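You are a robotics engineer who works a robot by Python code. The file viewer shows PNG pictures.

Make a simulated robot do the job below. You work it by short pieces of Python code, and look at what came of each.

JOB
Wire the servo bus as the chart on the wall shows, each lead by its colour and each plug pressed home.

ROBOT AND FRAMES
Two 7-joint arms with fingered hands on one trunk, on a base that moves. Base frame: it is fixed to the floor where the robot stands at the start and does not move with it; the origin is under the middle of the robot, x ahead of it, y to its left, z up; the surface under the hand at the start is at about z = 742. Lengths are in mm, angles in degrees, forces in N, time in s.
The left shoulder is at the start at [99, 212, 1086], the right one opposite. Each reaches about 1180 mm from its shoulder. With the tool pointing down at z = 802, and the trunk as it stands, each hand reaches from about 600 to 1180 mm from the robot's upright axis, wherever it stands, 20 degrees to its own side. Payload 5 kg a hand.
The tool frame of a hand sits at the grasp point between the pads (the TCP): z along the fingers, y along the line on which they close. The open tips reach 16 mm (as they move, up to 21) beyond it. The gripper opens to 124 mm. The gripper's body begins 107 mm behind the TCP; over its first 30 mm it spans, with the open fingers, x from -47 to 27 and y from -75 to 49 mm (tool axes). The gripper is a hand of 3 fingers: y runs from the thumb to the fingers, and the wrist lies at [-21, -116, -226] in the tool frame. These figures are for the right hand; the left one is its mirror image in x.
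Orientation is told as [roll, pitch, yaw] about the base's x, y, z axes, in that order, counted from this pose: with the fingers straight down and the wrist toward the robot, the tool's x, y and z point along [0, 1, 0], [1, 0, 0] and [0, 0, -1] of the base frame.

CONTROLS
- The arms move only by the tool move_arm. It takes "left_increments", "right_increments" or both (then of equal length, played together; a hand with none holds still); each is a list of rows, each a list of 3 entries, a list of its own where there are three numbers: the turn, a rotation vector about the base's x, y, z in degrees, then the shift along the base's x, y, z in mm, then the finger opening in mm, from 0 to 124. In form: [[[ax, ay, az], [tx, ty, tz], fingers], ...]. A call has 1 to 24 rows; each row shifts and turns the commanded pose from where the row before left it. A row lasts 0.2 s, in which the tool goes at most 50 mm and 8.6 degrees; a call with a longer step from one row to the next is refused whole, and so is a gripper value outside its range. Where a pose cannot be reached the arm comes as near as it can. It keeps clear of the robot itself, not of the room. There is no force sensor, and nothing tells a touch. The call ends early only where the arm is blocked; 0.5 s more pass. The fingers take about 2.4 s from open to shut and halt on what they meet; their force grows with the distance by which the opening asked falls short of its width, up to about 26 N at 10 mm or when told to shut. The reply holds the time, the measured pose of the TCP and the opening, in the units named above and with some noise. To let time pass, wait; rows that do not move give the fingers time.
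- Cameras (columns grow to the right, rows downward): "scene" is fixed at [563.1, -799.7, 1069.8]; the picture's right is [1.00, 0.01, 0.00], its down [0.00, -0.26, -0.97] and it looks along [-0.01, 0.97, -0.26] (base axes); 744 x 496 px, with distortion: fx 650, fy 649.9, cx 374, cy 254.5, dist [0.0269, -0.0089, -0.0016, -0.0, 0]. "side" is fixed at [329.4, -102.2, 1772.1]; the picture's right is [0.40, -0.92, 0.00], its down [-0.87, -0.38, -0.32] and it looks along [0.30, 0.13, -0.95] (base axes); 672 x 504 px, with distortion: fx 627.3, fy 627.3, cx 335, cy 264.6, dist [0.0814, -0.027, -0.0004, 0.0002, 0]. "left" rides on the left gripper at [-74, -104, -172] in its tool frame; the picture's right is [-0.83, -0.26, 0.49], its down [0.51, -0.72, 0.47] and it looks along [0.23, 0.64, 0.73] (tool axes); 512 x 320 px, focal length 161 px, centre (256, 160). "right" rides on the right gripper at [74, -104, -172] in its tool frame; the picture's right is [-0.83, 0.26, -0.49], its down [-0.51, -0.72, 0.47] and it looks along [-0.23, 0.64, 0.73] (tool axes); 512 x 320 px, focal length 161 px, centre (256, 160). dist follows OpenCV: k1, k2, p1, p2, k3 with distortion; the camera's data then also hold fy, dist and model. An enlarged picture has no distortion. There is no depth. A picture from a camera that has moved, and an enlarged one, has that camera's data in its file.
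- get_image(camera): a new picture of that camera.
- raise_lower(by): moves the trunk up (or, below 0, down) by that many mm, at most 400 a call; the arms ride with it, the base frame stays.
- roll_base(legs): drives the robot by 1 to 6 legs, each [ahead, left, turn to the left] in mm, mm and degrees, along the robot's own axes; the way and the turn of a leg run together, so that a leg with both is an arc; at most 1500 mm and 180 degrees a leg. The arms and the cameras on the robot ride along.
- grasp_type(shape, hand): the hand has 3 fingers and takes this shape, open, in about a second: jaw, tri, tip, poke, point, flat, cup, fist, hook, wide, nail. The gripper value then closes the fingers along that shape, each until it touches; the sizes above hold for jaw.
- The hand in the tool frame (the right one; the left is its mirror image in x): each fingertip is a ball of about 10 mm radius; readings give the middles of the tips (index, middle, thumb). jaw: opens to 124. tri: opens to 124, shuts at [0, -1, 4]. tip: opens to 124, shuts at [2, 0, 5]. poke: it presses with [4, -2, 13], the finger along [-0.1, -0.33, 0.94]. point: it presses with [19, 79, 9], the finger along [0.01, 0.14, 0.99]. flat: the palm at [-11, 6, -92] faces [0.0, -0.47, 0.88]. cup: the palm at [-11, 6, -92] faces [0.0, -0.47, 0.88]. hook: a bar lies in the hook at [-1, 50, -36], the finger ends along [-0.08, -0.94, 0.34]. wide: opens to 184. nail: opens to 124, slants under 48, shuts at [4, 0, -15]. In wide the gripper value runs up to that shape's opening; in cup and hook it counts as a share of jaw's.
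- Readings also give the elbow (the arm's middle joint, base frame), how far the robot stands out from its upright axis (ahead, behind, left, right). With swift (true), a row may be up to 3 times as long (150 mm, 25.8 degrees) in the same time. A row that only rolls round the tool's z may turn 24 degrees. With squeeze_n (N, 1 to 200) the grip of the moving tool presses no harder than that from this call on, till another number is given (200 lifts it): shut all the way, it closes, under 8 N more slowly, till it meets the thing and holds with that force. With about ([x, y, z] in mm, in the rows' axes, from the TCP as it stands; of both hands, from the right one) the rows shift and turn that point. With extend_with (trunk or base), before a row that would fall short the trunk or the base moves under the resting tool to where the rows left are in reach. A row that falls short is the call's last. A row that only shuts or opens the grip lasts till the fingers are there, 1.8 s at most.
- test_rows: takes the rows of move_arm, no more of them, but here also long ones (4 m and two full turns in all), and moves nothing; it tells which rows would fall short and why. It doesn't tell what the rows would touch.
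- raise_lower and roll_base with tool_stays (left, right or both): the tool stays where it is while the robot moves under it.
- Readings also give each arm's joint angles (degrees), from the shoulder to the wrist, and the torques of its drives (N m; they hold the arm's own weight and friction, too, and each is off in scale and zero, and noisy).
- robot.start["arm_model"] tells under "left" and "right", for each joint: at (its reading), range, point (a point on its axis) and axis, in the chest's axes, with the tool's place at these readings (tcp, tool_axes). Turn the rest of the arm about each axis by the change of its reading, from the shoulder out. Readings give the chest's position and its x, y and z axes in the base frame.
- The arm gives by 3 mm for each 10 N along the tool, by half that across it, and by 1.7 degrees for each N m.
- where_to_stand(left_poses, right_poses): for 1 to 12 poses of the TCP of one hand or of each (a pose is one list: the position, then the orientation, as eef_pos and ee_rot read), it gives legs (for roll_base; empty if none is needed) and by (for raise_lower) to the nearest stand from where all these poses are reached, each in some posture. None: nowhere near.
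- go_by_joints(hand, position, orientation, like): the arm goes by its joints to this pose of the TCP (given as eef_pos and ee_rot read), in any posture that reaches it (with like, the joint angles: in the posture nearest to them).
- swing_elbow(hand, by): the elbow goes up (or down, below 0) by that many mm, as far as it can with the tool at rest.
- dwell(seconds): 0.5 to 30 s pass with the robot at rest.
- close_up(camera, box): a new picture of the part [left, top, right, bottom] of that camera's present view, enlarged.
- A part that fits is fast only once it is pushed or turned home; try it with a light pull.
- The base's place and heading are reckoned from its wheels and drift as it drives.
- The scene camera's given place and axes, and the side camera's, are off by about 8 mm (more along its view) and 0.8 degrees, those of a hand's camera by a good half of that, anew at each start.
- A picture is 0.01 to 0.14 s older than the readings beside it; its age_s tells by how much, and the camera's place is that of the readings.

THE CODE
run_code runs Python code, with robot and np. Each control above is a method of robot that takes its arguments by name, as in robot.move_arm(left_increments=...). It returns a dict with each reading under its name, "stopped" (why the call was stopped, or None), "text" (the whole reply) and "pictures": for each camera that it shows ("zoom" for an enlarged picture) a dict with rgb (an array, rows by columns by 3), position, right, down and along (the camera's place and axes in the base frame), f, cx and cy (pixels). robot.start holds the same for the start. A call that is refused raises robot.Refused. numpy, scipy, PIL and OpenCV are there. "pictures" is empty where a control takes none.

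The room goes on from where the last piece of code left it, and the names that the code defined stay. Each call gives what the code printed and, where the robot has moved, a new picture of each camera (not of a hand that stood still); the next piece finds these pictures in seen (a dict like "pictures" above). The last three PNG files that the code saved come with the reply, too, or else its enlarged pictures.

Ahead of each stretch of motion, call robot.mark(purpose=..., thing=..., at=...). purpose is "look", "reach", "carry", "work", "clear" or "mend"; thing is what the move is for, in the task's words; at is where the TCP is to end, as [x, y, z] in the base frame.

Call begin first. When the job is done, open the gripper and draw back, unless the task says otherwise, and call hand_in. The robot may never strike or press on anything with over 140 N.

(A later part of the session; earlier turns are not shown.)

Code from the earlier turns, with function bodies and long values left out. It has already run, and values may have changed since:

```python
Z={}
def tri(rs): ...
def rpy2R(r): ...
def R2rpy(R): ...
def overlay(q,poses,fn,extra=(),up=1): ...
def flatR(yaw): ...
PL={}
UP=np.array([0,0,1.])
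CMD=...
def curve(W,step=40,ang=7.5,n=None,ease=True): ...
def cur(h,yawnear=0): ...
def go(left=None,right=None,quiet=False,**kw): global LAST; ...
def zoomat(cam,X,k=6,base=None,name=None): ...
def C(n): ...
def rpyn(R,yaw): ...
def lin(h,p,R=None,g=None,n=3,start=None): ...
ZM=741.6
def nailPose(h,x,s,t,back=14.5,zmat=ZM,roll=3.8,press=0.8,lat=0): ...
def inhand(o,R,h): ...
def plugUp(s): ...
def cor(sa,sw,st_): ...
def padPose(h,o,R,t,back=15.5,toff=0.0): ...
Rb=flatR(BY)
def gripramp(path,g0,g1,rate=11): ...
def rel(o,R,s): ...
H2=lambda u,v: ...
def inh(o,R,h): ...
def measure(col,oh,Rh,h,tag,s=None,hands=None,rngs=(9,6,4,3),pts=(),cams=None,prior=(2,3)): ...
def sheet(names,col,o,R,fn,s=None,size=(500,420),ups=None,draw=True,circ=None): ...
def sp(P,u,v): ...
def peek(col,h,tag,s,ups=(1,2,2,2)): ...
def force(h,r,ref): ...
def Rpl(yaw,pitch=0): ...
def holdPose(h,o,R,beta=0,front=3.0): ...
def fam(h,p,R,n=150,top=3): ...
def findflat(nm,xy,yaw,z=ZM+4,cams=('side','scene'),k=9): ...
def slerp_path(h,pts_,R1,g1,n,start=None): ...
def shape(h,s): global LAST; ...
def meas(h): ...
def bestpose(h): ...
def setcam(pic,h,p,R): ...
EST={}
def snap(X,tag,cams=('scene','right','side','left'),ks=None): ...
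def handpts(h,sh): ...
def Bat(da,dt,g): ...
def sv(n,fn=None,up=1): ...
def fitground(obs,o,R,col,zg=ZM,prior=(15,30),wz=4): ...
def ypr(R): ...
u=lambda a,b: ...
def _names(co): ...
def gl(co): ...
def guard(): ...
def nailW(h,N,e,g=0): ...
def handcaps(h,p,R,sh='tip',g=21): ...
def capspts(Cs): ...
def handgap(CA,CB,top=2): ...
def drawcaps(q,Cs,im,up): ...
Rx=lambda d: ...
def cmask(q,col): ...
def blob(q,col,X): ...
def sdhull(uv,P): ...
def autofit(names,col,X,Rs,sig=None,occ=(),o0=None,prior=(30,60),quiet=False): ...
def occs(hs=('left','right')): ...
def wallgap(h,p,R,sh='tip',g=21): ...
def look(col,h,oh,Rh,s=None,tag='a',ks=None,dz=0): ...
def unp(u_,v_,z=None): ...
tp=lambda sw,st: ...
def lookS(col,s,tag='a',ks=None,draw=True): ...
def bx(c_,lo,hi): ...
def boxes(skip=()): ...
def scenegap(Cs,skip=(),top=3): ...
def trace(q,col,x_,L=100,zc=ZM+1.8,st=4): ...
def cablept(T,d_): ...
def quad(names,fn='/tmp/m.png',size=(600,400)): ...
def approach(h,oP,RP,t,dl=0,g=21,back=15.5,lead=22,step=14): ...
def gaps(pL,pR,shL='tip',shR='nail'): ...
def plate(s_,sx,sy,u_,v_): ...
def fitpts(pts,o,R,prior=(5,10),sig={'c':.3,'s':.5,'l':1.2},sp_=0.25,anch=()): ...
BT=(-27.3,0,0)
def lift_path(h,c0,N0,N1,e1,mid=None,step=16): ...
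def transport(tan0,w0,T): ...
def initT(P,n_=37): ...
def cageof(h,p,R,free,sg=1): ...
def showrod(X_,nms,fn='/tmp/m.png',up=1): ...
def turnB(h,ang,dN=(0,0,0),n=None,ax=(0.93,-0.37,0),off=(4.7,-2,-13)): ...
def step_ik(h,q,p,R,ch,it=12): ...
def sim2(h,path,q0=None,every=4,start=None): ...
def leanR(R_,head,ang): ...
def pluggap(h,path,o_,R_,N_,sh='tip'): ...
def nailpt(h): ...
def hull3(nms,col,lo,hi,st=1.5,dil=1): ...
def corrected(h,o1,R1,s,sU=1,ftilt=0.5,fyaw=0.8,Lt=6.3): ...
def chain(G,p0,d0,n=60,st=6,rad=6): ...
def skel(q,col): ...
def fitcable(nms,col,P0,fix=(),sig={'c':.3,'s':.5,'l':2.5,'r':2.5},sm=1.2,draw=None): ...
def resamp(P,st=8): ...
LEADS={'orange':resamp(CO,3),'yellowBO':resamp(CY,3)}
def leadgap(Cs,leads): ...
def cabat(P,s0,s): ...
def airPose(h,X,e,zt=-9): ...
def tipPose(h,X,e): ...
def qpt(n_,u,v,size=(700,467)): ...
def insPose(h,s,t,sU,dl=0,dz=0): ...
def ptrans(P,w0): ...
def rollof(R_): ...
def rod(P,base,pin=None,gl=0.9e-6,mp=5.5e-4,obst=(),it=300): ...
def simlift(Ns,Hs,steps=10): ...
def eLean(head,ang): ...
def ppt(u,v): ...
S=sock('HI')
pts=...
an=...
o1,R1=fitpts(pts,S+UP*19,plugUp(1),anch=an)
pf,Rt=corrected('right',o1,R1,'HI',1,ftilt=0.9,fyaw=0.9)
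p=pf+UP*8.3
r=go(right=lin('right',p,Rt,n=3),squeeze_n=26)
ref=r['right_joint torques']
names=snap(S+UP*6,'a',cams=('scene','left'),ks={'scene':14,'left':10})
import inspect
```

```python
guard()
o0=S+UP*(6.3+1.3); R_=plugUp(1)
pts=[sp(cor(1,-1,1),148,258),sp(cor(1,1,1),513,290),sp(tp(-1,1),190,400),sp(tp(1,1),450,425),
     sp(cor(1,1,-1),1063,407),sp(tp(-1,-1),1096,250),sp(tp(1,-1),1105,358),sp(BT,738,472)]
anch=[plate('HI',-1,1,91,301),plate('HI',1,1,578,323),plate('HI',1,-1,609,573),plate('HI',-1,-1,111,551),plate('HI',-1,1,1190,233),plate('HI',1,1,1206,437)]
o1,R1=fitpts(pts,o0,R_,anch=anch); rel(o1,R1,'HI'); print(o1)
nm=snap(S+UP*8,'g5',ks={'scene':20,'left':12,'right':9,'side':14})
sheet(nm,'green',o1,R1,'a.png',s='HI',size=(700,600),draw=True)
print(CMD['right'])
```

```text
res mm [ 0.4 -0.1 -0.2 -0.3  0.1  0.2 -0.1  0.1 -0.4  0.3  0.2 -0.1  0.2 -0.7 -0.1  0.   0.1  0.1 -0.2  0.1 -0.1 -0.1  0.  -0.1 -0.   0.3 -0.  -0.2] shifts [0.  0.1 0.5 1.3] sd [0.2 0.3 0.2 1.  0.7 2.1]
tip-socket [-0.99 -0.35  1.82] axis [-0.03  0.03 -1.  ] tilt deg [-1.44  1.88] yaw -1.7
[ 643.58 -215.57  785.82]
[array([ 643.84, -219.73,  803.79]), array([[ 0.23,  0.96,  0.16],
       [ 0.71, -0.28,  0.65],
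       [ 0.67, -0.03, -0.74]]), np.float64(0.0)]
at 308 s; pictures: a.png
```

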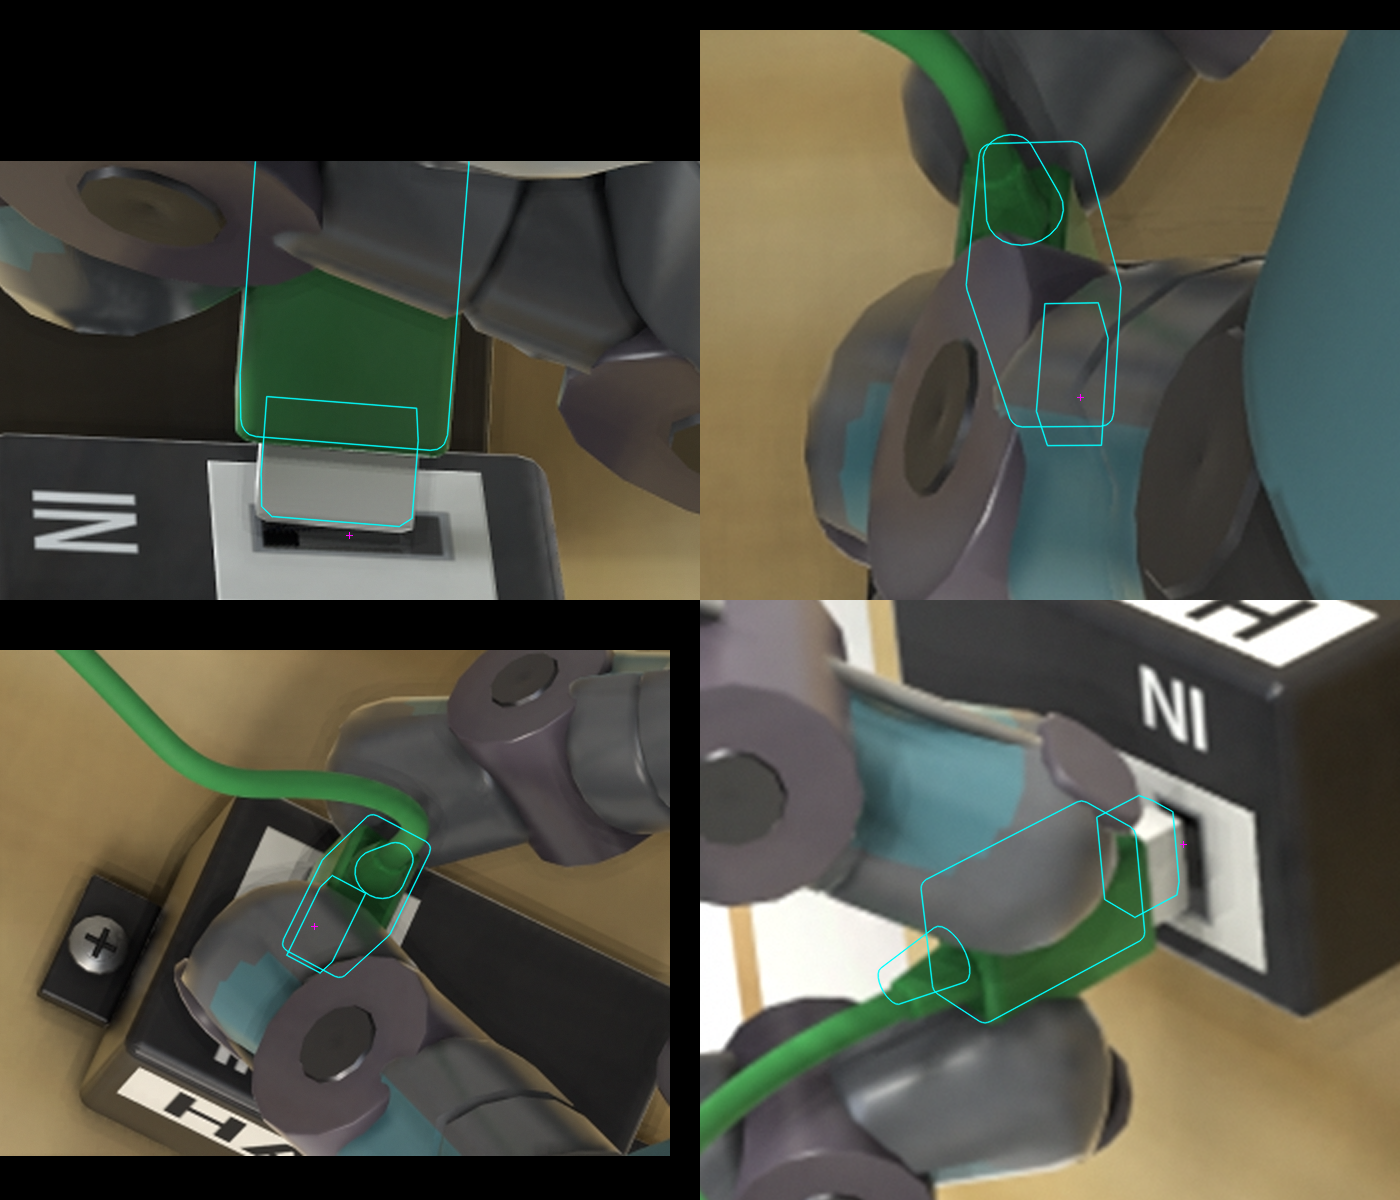

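```python
guard()
p0,Rt,_=CMD['right']
sh=Rb@np.array([0.95,0.3,0]); pf=p0+sh-UP*(1.82+6.3)
robot.mark(purpose='work',thing='green lead plug into HAND IN',at=[float(v) for v in pf])
path=[(p0+sh-UP*0.3,Rt,0.0),(p0+sh-UP*1.2,Rt,0.0),(p0+sh-UP*3,Rt,0.0),(p0+sh-UP*4.8,Rt,0.0),(pf+UP*2,Rt,0.0)]
r=go(right=path); print(force('right',r,ref))
nm=snap(S+UP*8,'g6',ks={'scene':14,'left':12,'right':9,'side':14})
sheet([nm[0],nm[3]],'green',S+UP*3,R1,'a.png',s='HI',size=(700,600),draw=False)
```

```text
right t 308.9 [ 645.5 -218.5  798.9] [42.2, 1.4, -16.2] err [0.69 0.99 1.23] [-0.01 -0.4  -0.12] w 7.9 [[4.8, 11.9, 4.3], [-12.3, -2.1, -70.1], [3.0, -14.4, 3.2]]
   q [90.6, 72.0, -97.2, 120.7, 10.6, -28.0, 125.9] elbow [233.9, -653.8, 1141.8] tq [20.06, 11.51, 11.92, 5.76, -0.34, -0.24, -0.28]
[-0.16  0.24  5.43]
at 309 s; pictures: scene, right, side, a.png
```

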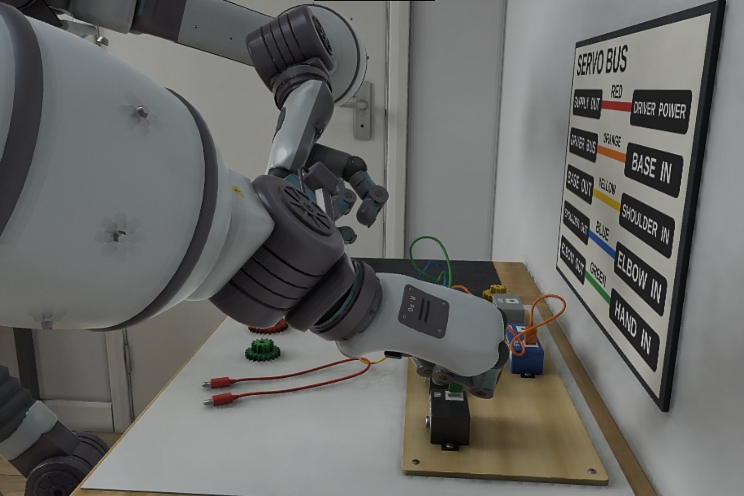

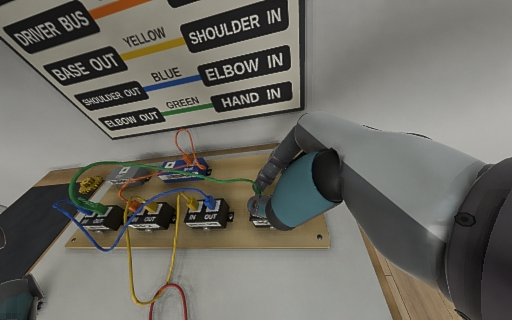

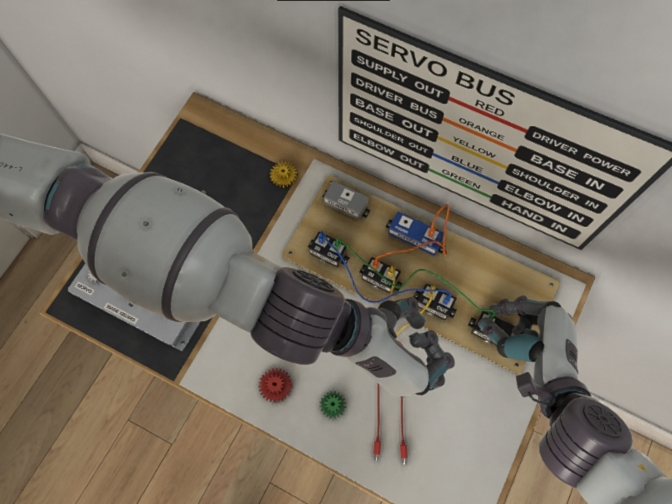

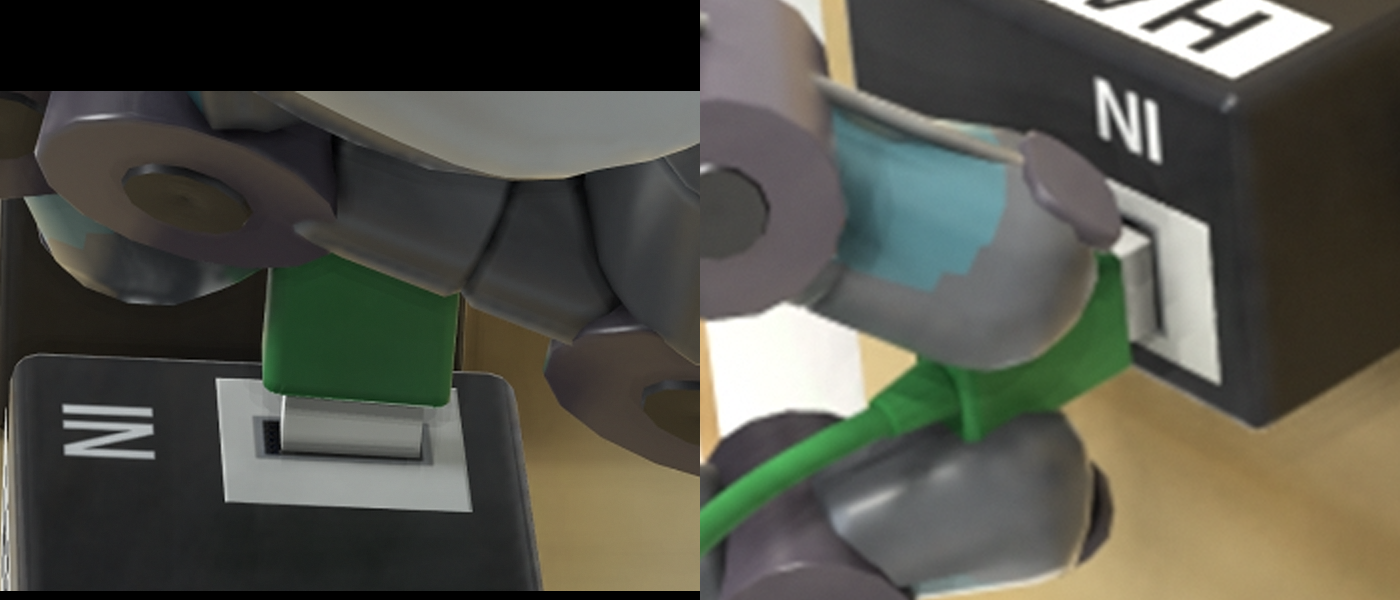

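```python
guard()
pf=pf+Rb@np.array([-0.5,0,0])
path=[(pf-UP*d,Rt,0.0) for d in (0,2.5,5,7.5,9.5)]
r=go(right=path); print(force('right',r,ref))
nm=snap(S+UP*8,'g7',ks={'scene':14,'left':12,'right':9,'side':14})
sheet([nm[0],nm[3]],'green',S+UP*3,R1,'a.png',s='HI',size=(700,600),draw=False)
```

```text
right t 310.1 [ 644.5 -217.3  792.3] [42.5, 1.2, -16.3] err [0.19 2.16 6.13] [ 0.22 -0.68 -0.23] w 8.4 [[4.8, 11.9, 4.3], [-12.3, -2.1, -70.1], [4.6, -14.5, 2.7]]
   q [90.4, 71.5, -98.1, 119.9, 8.1, -27.5, 128.2] elbow [235.7, -654.4, 1140.4] tq [13.75, 10.25, 6.02, 4.41, 0.04, -1.11, -0.57]
[ 0.2  -1.45 16.17]
at 311 s; pictures: scene, right, side, a.png
```

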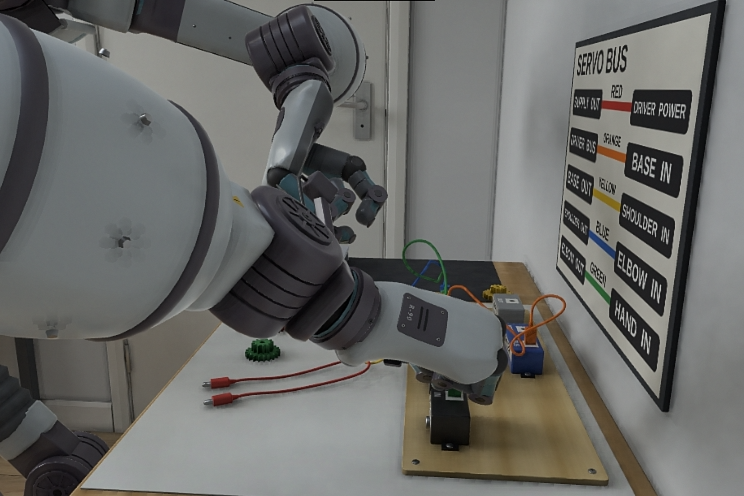

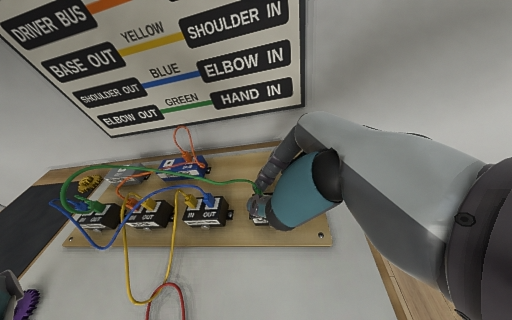

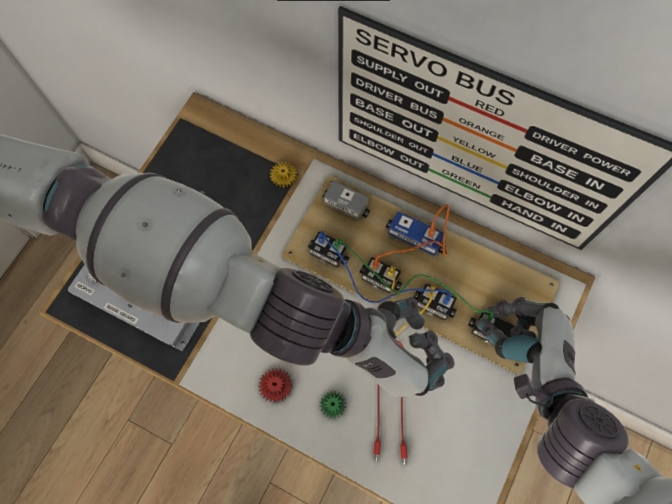

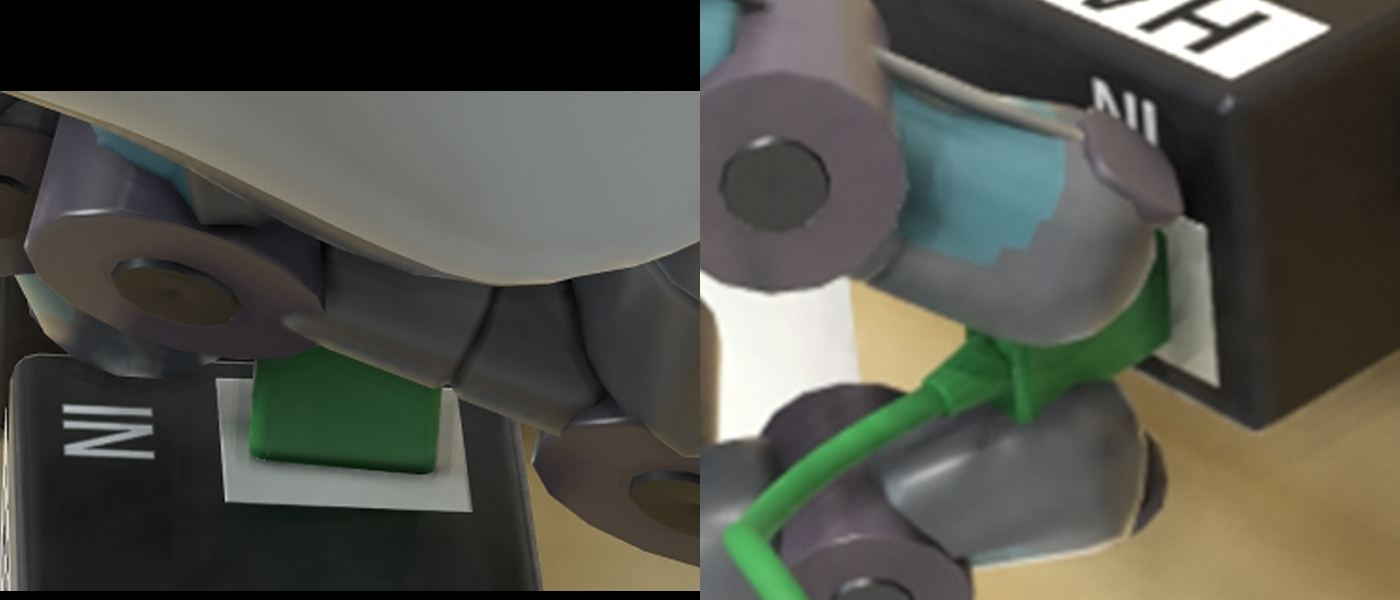

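```python
guard()
robot.mark(purpose='work',thing='green lead plug in HAND IN: light pull',at=[float(v) for v in pf+UP*1.5])
path=[(pf+UP*d,Rt,0.0) for d in (-5,-1,1.5)]
r=go(right=path); print(force('right',r,ref))
nm=snap(S+UP*8,'g8',ks={'scene':14,'left':12,'right':9,'side':14})
sheet([nm[0],nm[3]],'green',S+UP*3,R1,'a.png',s='HI',size=(700,600),draw=False)
```

```text
right t 311.4 [ 645.  -219.7  794.5] [42.2, 1.5, -16.2] err [ 0.69 -0.24 -2.67] [ 0.02 -0.3  -0.12] w 8.3 [[4.4, 12.3, 4.9], [-12.3, -2.1, -70.1], [1.1, -14.3, 2.8]]
   q [91.0, 71.7, -98.2, 120.3, 9.7, -27.9, 126.9] elbow [234.3, -653.7, 1143.8] tq [24.64, 11.95, 16.28, 7.01, -0.8, 0.06, 0.11]
[-0.78  0.86 -2.15]
at 311 s; pictures: scene, side, a.png
```

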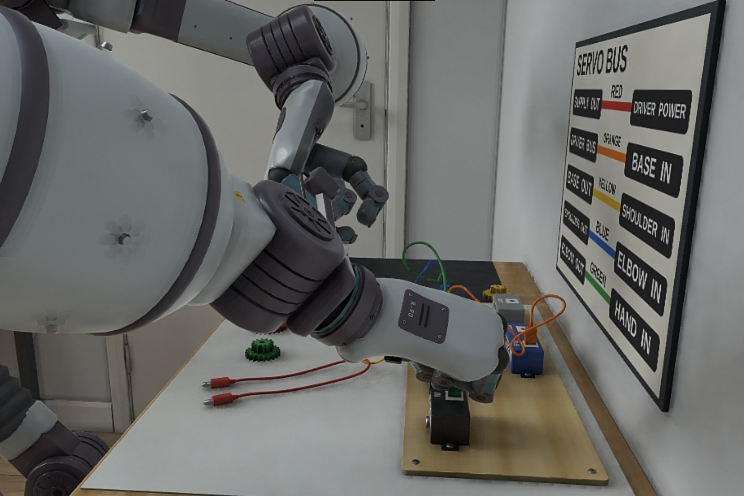

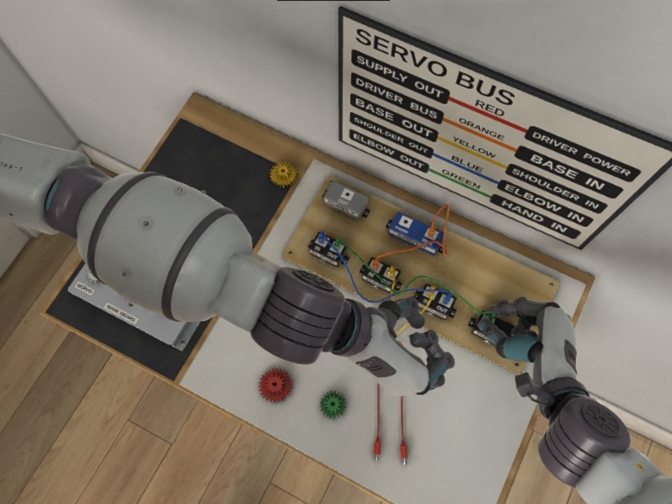

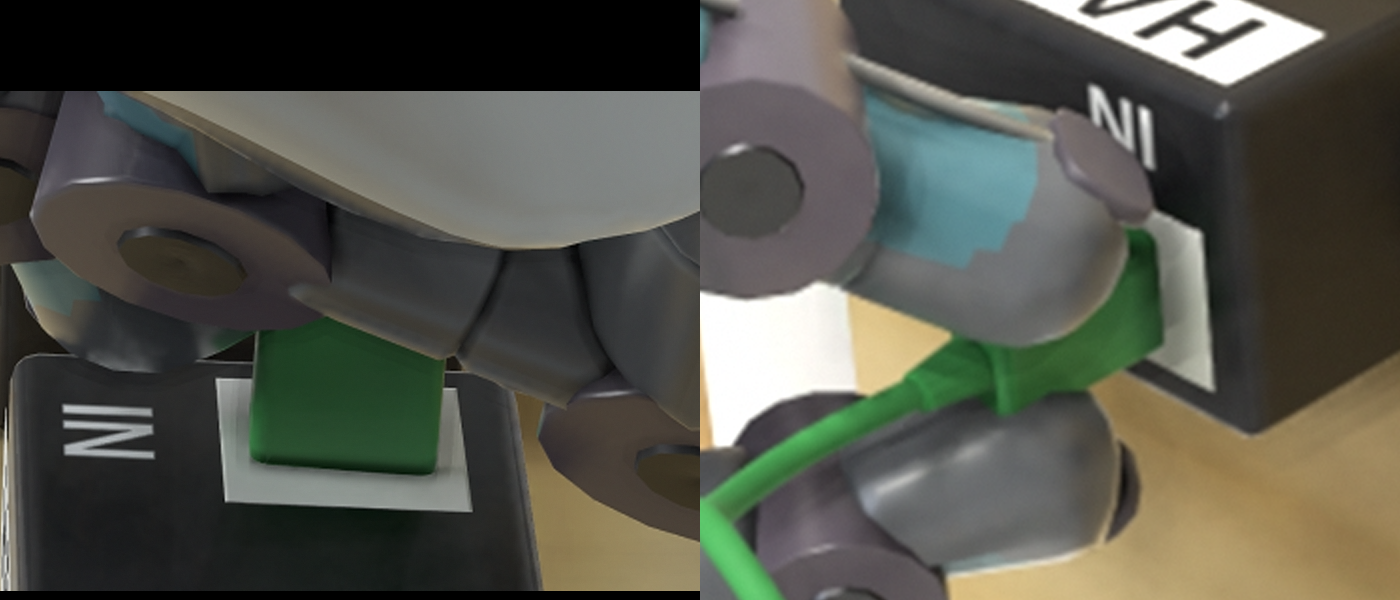

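```python
guard()
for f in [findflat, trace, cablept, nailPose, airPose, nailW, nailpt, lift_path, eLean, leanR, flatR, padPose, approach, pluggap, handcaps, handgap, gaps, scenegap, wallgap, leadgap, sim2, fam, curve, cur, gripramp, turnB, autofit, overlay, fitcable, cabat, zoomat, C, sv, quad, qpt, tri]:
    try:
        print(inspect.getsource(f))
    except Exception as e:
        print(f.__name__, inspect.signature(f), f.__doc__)
print(PL)
```

```text
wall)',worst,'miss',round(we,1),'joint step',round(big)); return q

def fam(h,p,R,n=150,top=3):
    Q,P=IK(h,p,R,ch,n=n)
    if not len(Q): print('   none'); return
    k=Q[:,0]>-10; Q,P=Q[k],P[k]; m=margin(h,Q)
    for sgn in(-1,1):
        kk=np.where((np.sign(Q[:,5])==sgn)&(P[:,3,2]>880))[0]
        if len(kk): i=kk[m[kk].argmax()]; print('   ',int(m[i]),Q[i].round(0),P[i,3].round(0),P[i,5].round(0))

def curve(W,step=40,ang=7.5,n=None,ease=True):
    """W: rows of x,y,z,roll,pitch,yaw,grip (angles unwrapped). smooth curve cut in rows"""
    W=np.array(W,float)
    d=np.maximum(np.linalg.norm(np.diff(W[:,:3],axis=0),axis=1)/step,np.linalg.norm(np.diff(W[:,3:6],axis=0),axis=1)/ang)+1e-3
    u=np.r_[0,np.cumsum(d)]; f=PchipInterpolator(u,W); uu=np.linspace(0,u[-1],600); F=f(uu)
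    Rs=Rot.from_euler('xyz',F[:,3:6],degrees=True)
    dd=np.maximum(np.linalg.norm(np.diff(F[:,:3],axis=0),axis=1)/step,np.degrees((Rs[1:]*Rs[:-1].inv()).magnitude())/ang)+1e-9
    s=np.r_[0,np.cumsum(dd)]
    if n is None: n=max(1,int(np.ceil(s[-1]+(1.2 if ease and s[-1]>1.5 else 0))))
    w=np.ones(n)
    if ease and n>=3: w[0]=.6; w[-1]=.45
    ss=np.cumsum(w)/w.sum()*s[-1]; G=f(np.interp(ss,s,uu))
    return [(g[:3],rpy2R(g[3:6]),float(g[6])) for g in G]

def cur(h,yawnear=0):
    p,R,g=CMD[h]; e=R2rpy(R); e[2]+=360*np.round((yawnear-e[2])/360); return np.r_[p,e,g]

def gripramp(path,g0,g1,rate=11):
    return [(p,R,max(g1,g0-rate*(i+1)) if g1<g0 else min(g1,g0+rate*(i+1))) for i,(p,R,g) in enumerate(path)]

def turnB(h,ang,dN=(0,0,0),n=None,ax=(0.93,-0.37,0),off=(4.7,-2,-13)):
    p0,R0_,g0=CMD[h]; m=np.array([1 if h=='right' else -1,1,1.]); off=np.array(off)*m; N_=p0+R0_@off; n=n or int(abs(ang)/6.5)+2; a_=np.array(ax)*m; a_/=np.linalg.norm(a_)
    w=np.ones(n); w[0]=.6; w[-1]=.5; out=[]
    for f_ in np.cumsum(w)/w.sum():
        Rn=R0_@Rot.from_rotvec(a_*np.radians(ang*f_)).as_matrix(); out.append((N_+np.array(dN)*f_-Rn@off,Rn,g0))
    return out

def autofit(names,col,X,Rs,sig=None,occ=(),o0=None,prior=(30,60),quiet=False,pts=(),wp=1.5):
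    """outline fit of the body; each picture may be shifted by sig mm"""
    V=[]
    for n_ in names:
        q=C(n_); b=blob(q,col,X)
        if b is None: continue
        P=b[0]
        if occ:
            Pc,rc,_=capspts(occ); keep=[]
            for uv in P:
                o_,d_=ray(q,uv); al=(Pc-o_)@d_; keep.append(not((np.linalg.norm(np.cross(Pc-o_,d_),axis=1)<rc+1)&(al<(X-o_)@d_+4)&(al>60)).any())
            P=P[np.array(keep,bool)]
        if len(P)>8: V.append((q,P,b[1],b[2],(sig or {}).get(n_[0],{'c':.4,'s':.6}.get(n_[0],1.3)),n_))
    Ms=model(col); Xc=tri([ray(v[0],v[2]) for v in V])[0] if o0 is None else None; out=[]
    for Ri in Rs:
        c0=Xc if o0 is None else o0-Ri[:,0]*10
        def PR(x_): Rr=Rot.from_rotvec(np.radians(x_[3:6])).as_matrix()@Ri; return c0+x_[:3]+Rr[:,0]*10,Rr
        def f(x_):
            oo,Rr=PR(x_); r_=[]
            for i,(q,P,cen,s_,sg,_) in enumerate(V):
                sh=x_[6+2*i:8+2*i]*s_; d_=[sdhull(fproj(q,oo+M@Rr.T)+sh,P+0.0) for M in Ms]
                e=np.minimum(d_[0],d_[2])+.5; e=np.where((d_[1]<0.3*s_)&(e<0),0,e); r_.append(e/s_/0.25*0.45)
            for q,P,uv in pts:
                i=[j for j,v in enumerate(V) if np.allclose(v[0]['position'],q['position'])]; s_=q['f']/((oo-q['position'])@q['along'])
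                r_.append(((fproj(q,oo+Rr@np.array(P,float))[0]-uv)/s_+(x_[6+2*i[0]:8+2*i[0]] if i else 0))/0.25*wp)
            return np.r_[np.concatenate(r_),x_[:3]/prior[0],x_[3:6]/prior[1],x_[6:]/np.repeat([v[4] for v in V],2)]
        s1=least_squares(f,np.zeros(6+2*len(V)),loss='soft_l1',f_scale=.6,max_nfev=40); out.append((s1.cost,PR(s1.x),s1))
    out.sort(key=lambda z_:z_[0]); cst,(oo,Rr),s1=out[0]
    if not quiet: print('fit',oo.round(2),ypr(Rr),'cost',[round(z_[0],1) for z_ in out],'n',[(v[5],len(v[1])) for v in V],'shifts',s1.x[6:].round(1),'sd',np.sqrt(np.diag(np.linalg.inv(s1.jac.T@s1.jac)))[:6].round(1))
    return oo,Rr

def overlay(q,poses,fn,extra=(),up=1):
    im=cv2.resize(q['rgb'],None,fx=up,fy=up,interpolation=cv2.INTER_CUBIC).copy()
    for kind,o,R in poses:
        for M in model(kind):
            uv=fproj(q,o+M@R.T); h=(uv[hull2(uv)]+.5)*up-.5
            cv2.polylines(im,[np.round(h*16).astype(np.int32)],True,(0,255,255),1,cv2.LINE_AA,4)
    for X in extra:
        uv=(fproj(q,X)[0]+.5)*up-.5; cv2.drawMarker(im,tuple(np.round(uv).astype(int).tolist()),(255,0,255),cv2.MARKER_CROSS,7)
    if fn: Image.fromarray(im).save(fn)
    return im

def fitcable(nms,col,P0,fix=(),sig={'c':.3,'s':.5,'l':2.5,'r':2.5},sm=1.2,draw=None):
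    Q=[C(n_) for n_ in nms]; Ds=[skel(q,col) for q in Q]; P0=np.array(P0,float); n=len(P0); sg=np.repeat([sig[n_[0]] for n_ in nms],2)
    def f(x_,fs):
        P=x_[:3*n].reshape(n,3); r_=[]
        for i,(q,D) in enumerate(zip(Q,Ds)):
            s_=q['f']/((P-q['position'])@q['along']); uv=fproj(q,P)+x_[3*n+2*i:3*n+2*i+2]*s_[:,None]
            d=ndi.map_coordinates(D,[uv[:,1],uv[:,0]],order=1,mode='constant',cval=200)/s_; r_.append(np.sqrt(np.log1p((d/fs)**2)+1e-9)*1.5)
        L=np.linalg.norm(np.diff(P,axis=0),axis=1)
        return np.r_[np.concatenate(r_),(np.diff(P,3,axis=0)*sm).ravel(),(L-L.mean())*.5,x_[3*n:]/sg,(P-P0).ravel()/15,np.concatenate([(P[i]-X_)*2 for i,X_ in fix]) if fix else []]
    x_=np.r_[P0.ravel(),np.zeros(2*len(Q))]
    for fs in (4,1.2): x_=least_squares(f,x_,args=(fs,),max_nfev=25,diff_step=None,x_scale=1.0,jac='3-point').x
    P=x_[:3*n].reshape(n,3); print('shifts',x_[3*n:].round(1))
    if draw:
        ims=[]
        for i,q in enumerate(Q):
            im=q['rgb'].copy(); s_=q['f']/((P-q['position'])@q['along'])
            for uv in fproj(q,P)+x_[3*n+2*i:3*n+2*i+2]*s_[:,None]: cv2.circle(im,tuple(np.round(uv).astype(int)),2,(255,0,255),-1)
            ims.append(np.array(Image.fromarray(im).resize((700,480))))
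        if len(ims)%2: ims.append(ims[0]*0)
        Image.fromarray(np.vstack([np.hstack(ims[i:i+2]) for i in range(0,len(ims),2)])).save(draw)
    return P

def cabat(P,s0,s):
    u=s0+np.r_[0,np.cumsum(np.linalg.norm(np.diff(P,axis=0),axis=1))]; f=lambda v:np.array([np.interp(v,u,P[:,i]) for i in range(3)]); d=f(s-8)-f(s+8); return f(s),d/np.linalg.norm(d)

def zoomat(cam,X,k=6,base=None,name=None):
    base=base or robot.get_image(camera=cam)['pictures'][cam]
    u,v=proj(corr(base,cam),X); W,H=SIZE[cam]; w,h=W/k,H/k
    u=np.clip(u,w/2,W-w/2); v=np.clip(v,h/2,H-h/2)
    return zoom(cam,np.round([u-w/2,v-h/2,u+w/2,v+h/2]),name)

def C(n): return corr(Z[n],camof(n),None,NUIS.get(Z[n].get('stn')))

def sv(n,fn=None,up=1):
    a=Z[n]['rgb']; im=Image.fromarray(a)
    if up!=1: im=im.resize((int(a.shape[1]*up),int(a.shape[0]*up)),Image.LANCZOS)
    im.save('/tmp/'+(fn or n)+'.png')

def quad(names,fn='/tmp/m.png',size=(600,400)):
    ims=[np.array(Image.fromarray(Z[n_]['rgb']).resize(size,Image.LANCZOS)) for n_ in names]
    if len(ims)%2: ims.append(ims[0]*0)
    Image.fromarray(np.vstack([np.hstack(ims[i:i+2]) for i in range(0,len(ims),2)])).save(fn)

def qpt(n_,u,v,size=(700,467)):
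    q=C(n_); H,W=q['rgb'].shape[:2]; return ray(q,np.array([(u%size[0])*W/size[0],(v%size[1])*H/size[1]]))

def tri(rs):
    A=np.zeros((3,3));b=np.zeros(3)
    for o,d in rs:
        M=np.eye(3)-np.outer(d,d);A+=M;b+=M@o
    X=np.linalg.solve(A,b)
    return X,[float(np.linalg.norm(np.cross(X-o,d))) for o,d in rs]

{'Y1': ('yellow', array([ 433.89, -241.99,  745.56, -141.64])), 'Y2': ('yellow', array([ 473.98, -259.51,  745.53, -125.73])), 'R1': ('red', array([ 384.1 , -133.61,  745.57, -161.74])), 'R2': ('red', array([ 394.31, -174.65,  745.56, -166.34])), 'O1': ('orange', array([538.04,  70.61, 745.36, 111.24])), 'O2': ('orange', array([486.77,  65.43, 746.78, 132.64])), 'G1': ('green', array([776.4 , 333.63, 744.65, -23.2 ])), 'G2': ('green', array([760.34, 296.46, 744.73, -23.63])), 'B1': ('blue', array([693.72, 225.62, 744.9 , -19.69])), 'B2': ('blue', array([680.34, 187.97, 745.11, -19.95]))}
at 311 s; pictures: none, as the robot has not moved
```

```python
guard()
```

```text
at 311 s; pictures: none, as the robot has not moved
```

```python
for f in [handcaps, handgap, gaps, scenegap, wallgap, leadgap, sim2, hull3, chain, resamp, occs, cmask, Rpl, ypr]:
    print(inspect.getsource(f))
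print({k_:np.array(v).shape for k_,v in LEADS.items()})
```

```text
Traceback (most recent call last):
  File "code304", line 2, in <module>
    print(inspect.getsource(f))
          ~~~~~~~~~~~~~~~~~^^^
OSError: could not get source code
at 311 s; pictures: none, as the robot has not moved
```

```python
print({k_:np.array(v).shape for k_,v in LEADS.items()})
zoomat('side',np.array([470,-130,750.]),3.2,name='s_red'); zoomat('scene',np.array([480,-130,760.]),3.2,name='c_red')
quad(['s_red','c_red'],'b.png',size=(800,570))
```

```text
{'orange': (55, 3), 'yellowBO': (34, 3), 'blue': (109, 3)}
at 311 s; pictures: b.png
```

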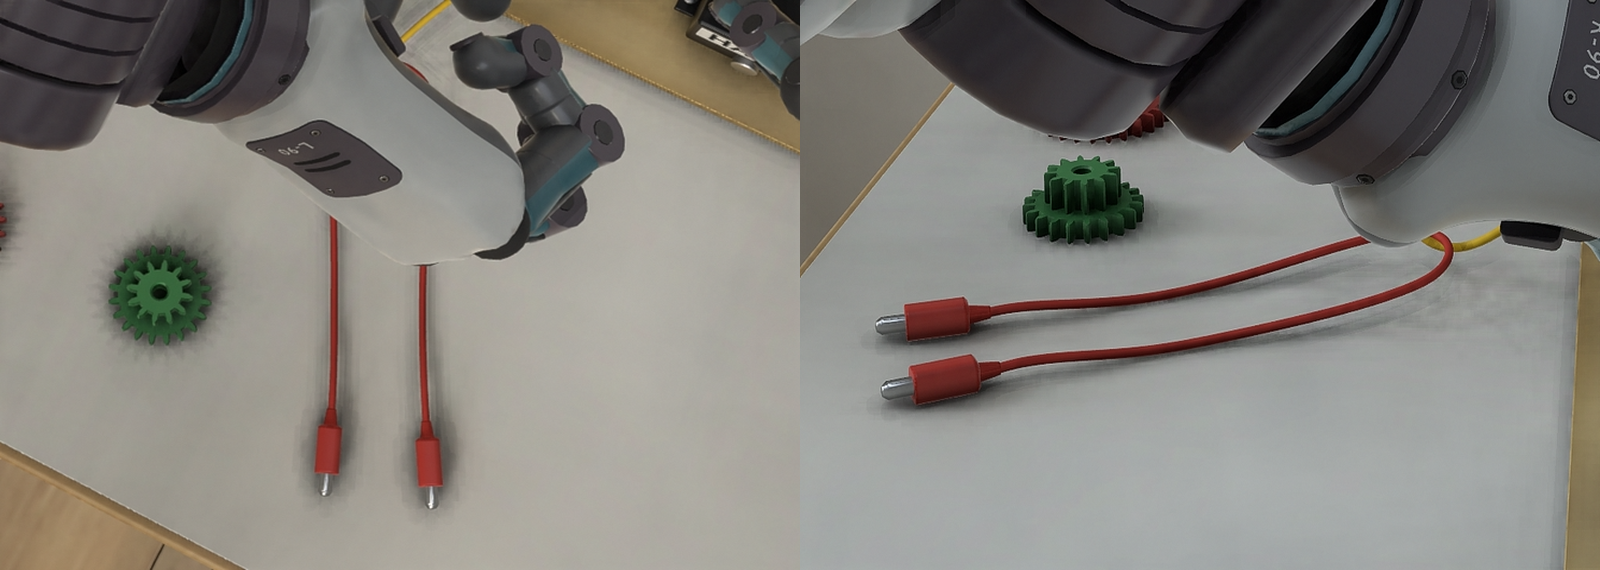

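```python
guard()
for h in('left','right'): EST[h]=bestpose(h)
for cam,kk in(('right',3.0),('left',2.0)):
    n_=cam[0]+'_red'; zoomat(cam,np.array([550,-75,775.]),kk,name=n_); setcam(Z[n_],cam,*EST[cam])
quad(['r_red','l_red'],'b.png',size=(900,562))
```

```text
at 311 s; pictures: b.png
```

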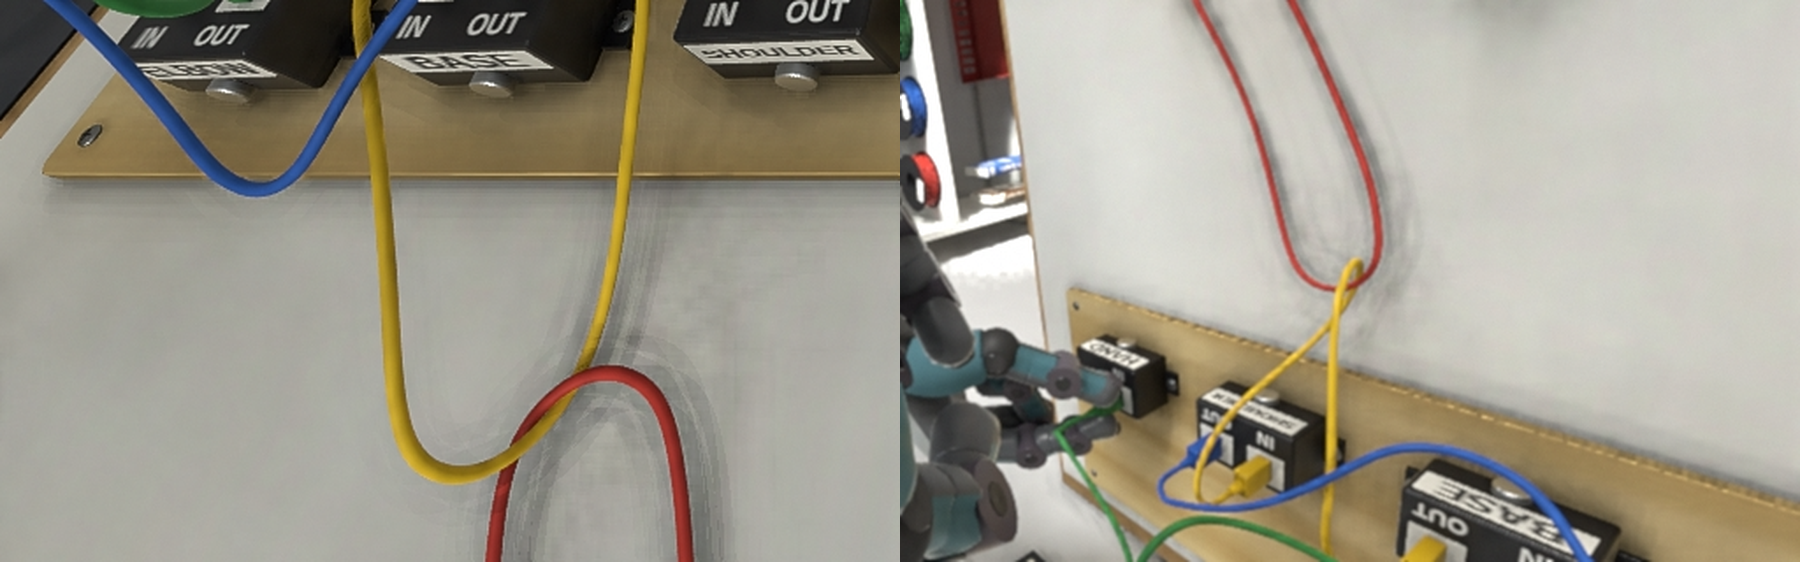

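```python
guard()
for nm_ in('R1','R2'): findflat(nm_,PL[nm_][1][:2],PL[nm_][1][3],z=ZM+4.5)
zoomat('side',np.array([450,-150,745.]),5,name='s_red'); zoomat('scene',np.array([470,-140,755.]),3.6,name='c_red')
T2=trace(C('s_red'),'red',PL['R2'][1],L=94); T1=trace(C('s_red'),'red',PL['R1'][1],L=110); print(T2[::3].round(1)); print(T1[::4].round(1))
# whole lead in 3D
zoomat('left',np.array([520,-110,760.]),1.7,name='l_red'); setcam(Z['l_red'],'left',*EST['left'])
zoomat('right',np.array([540,-90,765.]),2.5,name='r_red'); setcam(Z['r_red'],'right',*EST['right'])
G=hull3(['c_red','l_red'],'red',(380,-200,741),(590,-40,800),st=1.5,dil=1); print(len(G))
b2=PL['R2'][1][:3]-flatR(PL['R2'][1][3])[:,0]*28
P2=chain(G,b2,-flatR(PL['R2'][1][3])[:,0],n=40); print(P2[::2].round(0))
quad(['s_red','c_red','l_red','r_red'],'b.png',size=(700,480))
```

```text
R1 [ 383.94 -131.41  746.42 -162.07] 1.23 0.89 183
R2 [ 396.09 -172.09  746.39 -154.49] 0.93 1.27 183
[[  30.   423.2 -159.2 -154.5]
 [  42.   434.2 -154.5 -157.1]
 [  54.   445.2 -149.6 -156.1]
 [  66.   456.2 -144.9 -156.8]
 [  78.   467.4 -140.5 -158.3]
 [  90.   478.7 -136.3 -159.7]]
[[  30.   412.5 -122.2 -162.1]
 [  46.   427.5 -116.8 -159.1]
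 [  62.   442.5 -111.  -157.8]
 [  78.   457.3 -104.9 -158. ]
 [  94.   472.1  -98.9 -157.8]
 [ 110.   486.6  -92.2 -154.9]]
4173
[[ 421. -160.  746.]
 [ 433. -156.  747.]
 [ 444. -151.  746.]
 [ 455. -147.  745.]
 [ 466. -142.  744.]
 [ 477. -138.  744.]
 [ 488. -133.  745.]
 [ 500. -130.  745.]
 [ 511. -126.  746.]
 [ 523. -123.  748.]
 [ 534. -119.  750.]
 [ 545. -115.  752.]
 [ 555. -108.  754.]
 [ 560.  -97.  758.]
 [ 558.  -83.  757.]
 [ 552.  -73.  753.]]
at 311 s; pictures: f_R1.png, f_R2.png, b.png
```

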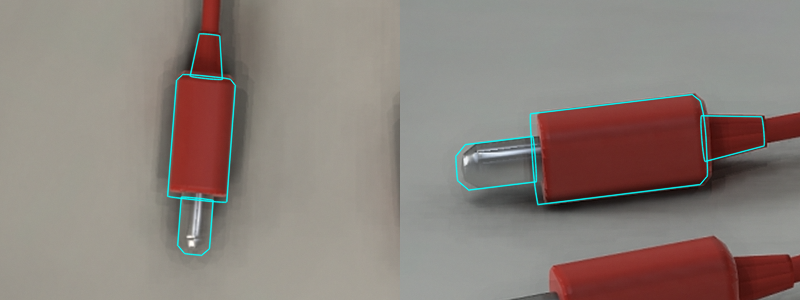

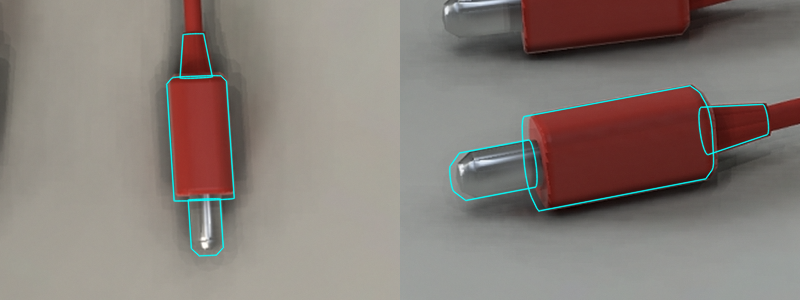

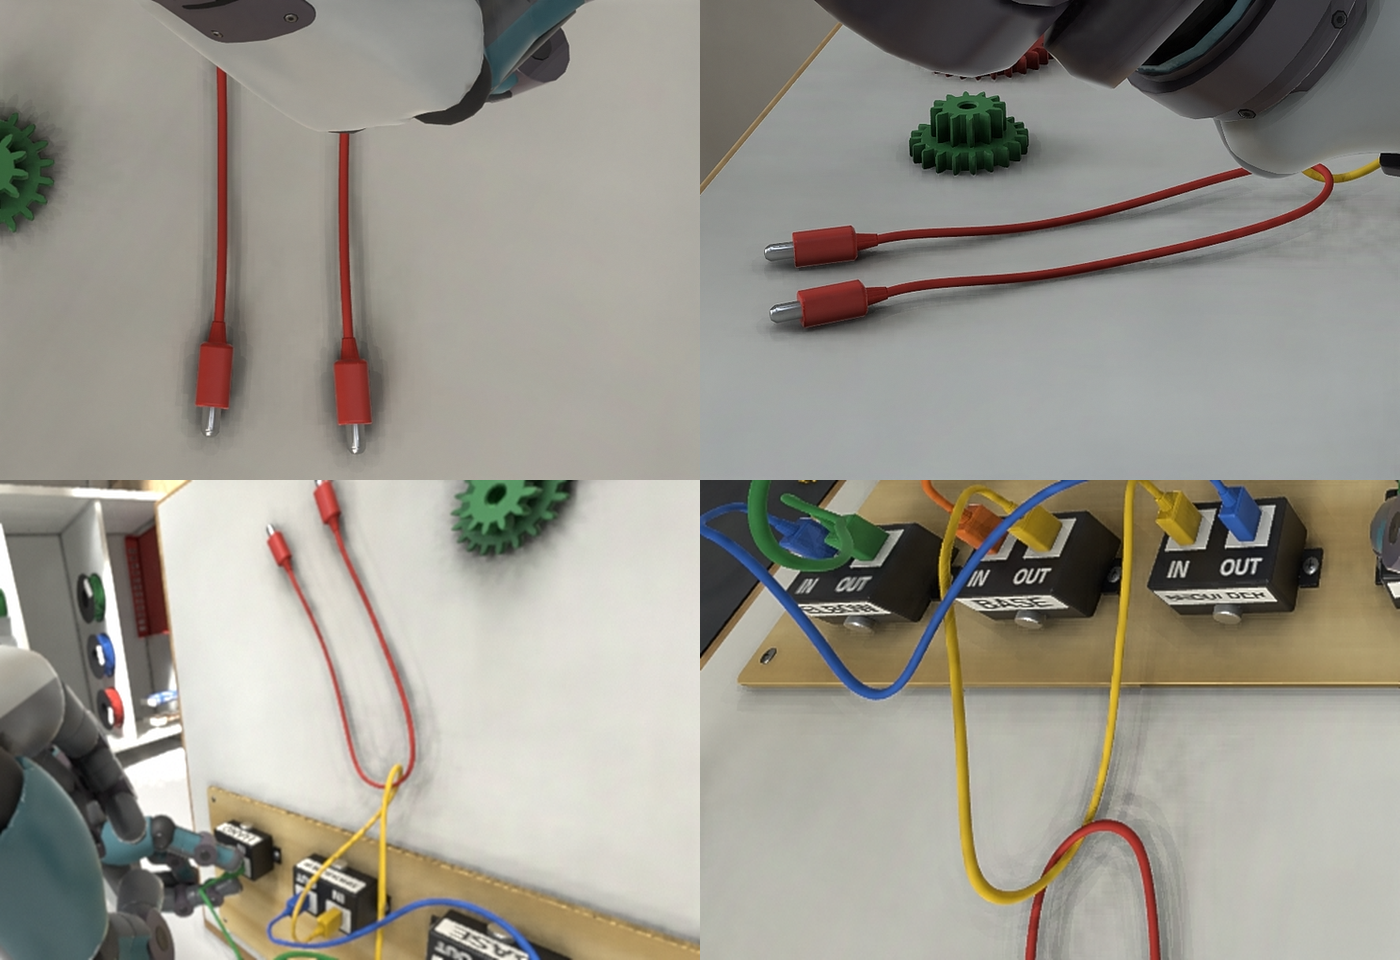

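```python
guard()
xs=np.array([482.6,-135.0,ZM+2,-158.5])
for s_ in(1,-1):
    pB,RB=nailPose('left',xs,s_,0,back=0,press=1.0); print(s_,pB.round(1),R2rpy(RB))
pB,RB=nailPose('left',xs,1,0,back=0,press=1.0); eB=rpyn(RB,-70)
c0=cur('left',-120); print(c0)
W=[c0,[505,-120,860,*(c0[3:6]*.25+eB*.75),20],[*(pB+UP*45),*eB,20],[*(pB+UP*18),*eB,20]]
pL=curve(W,step=30,ang=7.5); q=sim2('left',pL)
print(scenegap(handcaps('left',pB,RB,'nail',20)))
def eLeanI(head,ang): return rpyn(leanR(rpy2R([eB[0],eB[1],head+90]),head,ang),head+90)
for head,N1 in((-90,(560,-140,930)),(-110,(560,-140,930)),(-120,(550,-140,930)),(-100,(570,-120,940))):
    e1=eLeanI(head,48); print(head,e1)
    cB=np.r_[pB,eB,0]; pl=lift_path('left',cB,xs[:3],N1,e1,step=20); sim2('left',[(pB,RB,0)]+pl,q0=q,every=30)
```

```text
1 [ 487.1 -135.1  736.7] [ -0.   -3.8 -68.5]
-1 [ 478.1 -134.9  736.7] [  0.   -3.8 111.5]
[ 559.5  -131.12  920.29   51.07   17.18 -124.91   18.  ]
0 [ 556. -129.  920.] [100.  34. -90. 130.  46. -51. -41.] elb [ 469.  451. 1105.] (221, 289) 0.0
4 [ 532. -121.  903.] [ 96.  30. -84. 130.  48. -65. -15.] elb [ 475.  421. 1075.] (208, 287) 0.0
8 [ 506. -120.  863.] [ 88.  30. -80. 128.  49. -68.   6.] elb [ 450.  422. 1022.] (155, 294) 0.0
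12 [ 487. -135.  768.] [ 75.  31. -79. 123.  40. -59.  19.] elb [390. 430. 945.] (73, 316) 0.0
13 [ 487. -135.  755.] [ 74.  31. -79. 122.  39. -58.  18.] elb [386. 430. 940.] (64, 316) 0.0
left worst (table, wall) [ 64 287] miss 0.0 joint step 7
[(12, 'ggear', 'th1'), (73, 'board', 'mid1'), (90, 'H', 'mid1')]
-90 [-48.06  -2.54   2.83]
0 [ 487. -135.  737.] [ 73.  31. -80. 120.  38. -56.  18.] elb [380. 430. 934.] (51, 316) 0.0
19 [ 562. -140.  924.] [ 54.  27. -51. 133.  15. -69.  88.] elb [288. 400. 846.] (38, 347) 0.0
left worst (table, wall) [ 38 293] miss 0.0 joint step 6
-110 [-48.06  -2.54 -17.17]
0 [ 487. -135.  737.] [ 73.  31. -80. 120.  38. -56.  18.] elb [380. 430. 934.] (51, 316) 0.0
17 [ 562. -141.  924.] [ 62.  32. -52. 126.  43. -55.  69.] elb [324. 444. 895.] (57, 281) 0.0
left worst (table, wall) [ 51 263] miss 0.0 joint step 5
-120 [-48.06  -2.54 -27.17]
0 [ 487. -135.  737.] [ 73.  31. -80. 120.  38. -56.  18.] elb [380. 430. 934.] (51, 316) 0.0
17 [ 551. -141.  924.] [ 66.  34. -54. 123.  57. -51.  56.] elb [343. 457. 919.] (67, 255) 0.0
left worst (table, wall) [ 51 248] miss 0.0 joint step 4
-100 [-48.06  -2.54  -7.17]
0 [ 487. -135.  737.] [ 73.  31. -80. 120.  38. -56.  18.] elb [380. 430. 934.] (51, 316) 0.0
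19 [ 572. -120.  934.] [ 59.  32. -49. 130.  32. -60.  79.] elb [308. 444. 883.] (62, 307) 0.0
left worst (table, wall) [ 51 275] miss 0.0 joint step 5
at 311 s; pictures: none, as the robot has not moved
```

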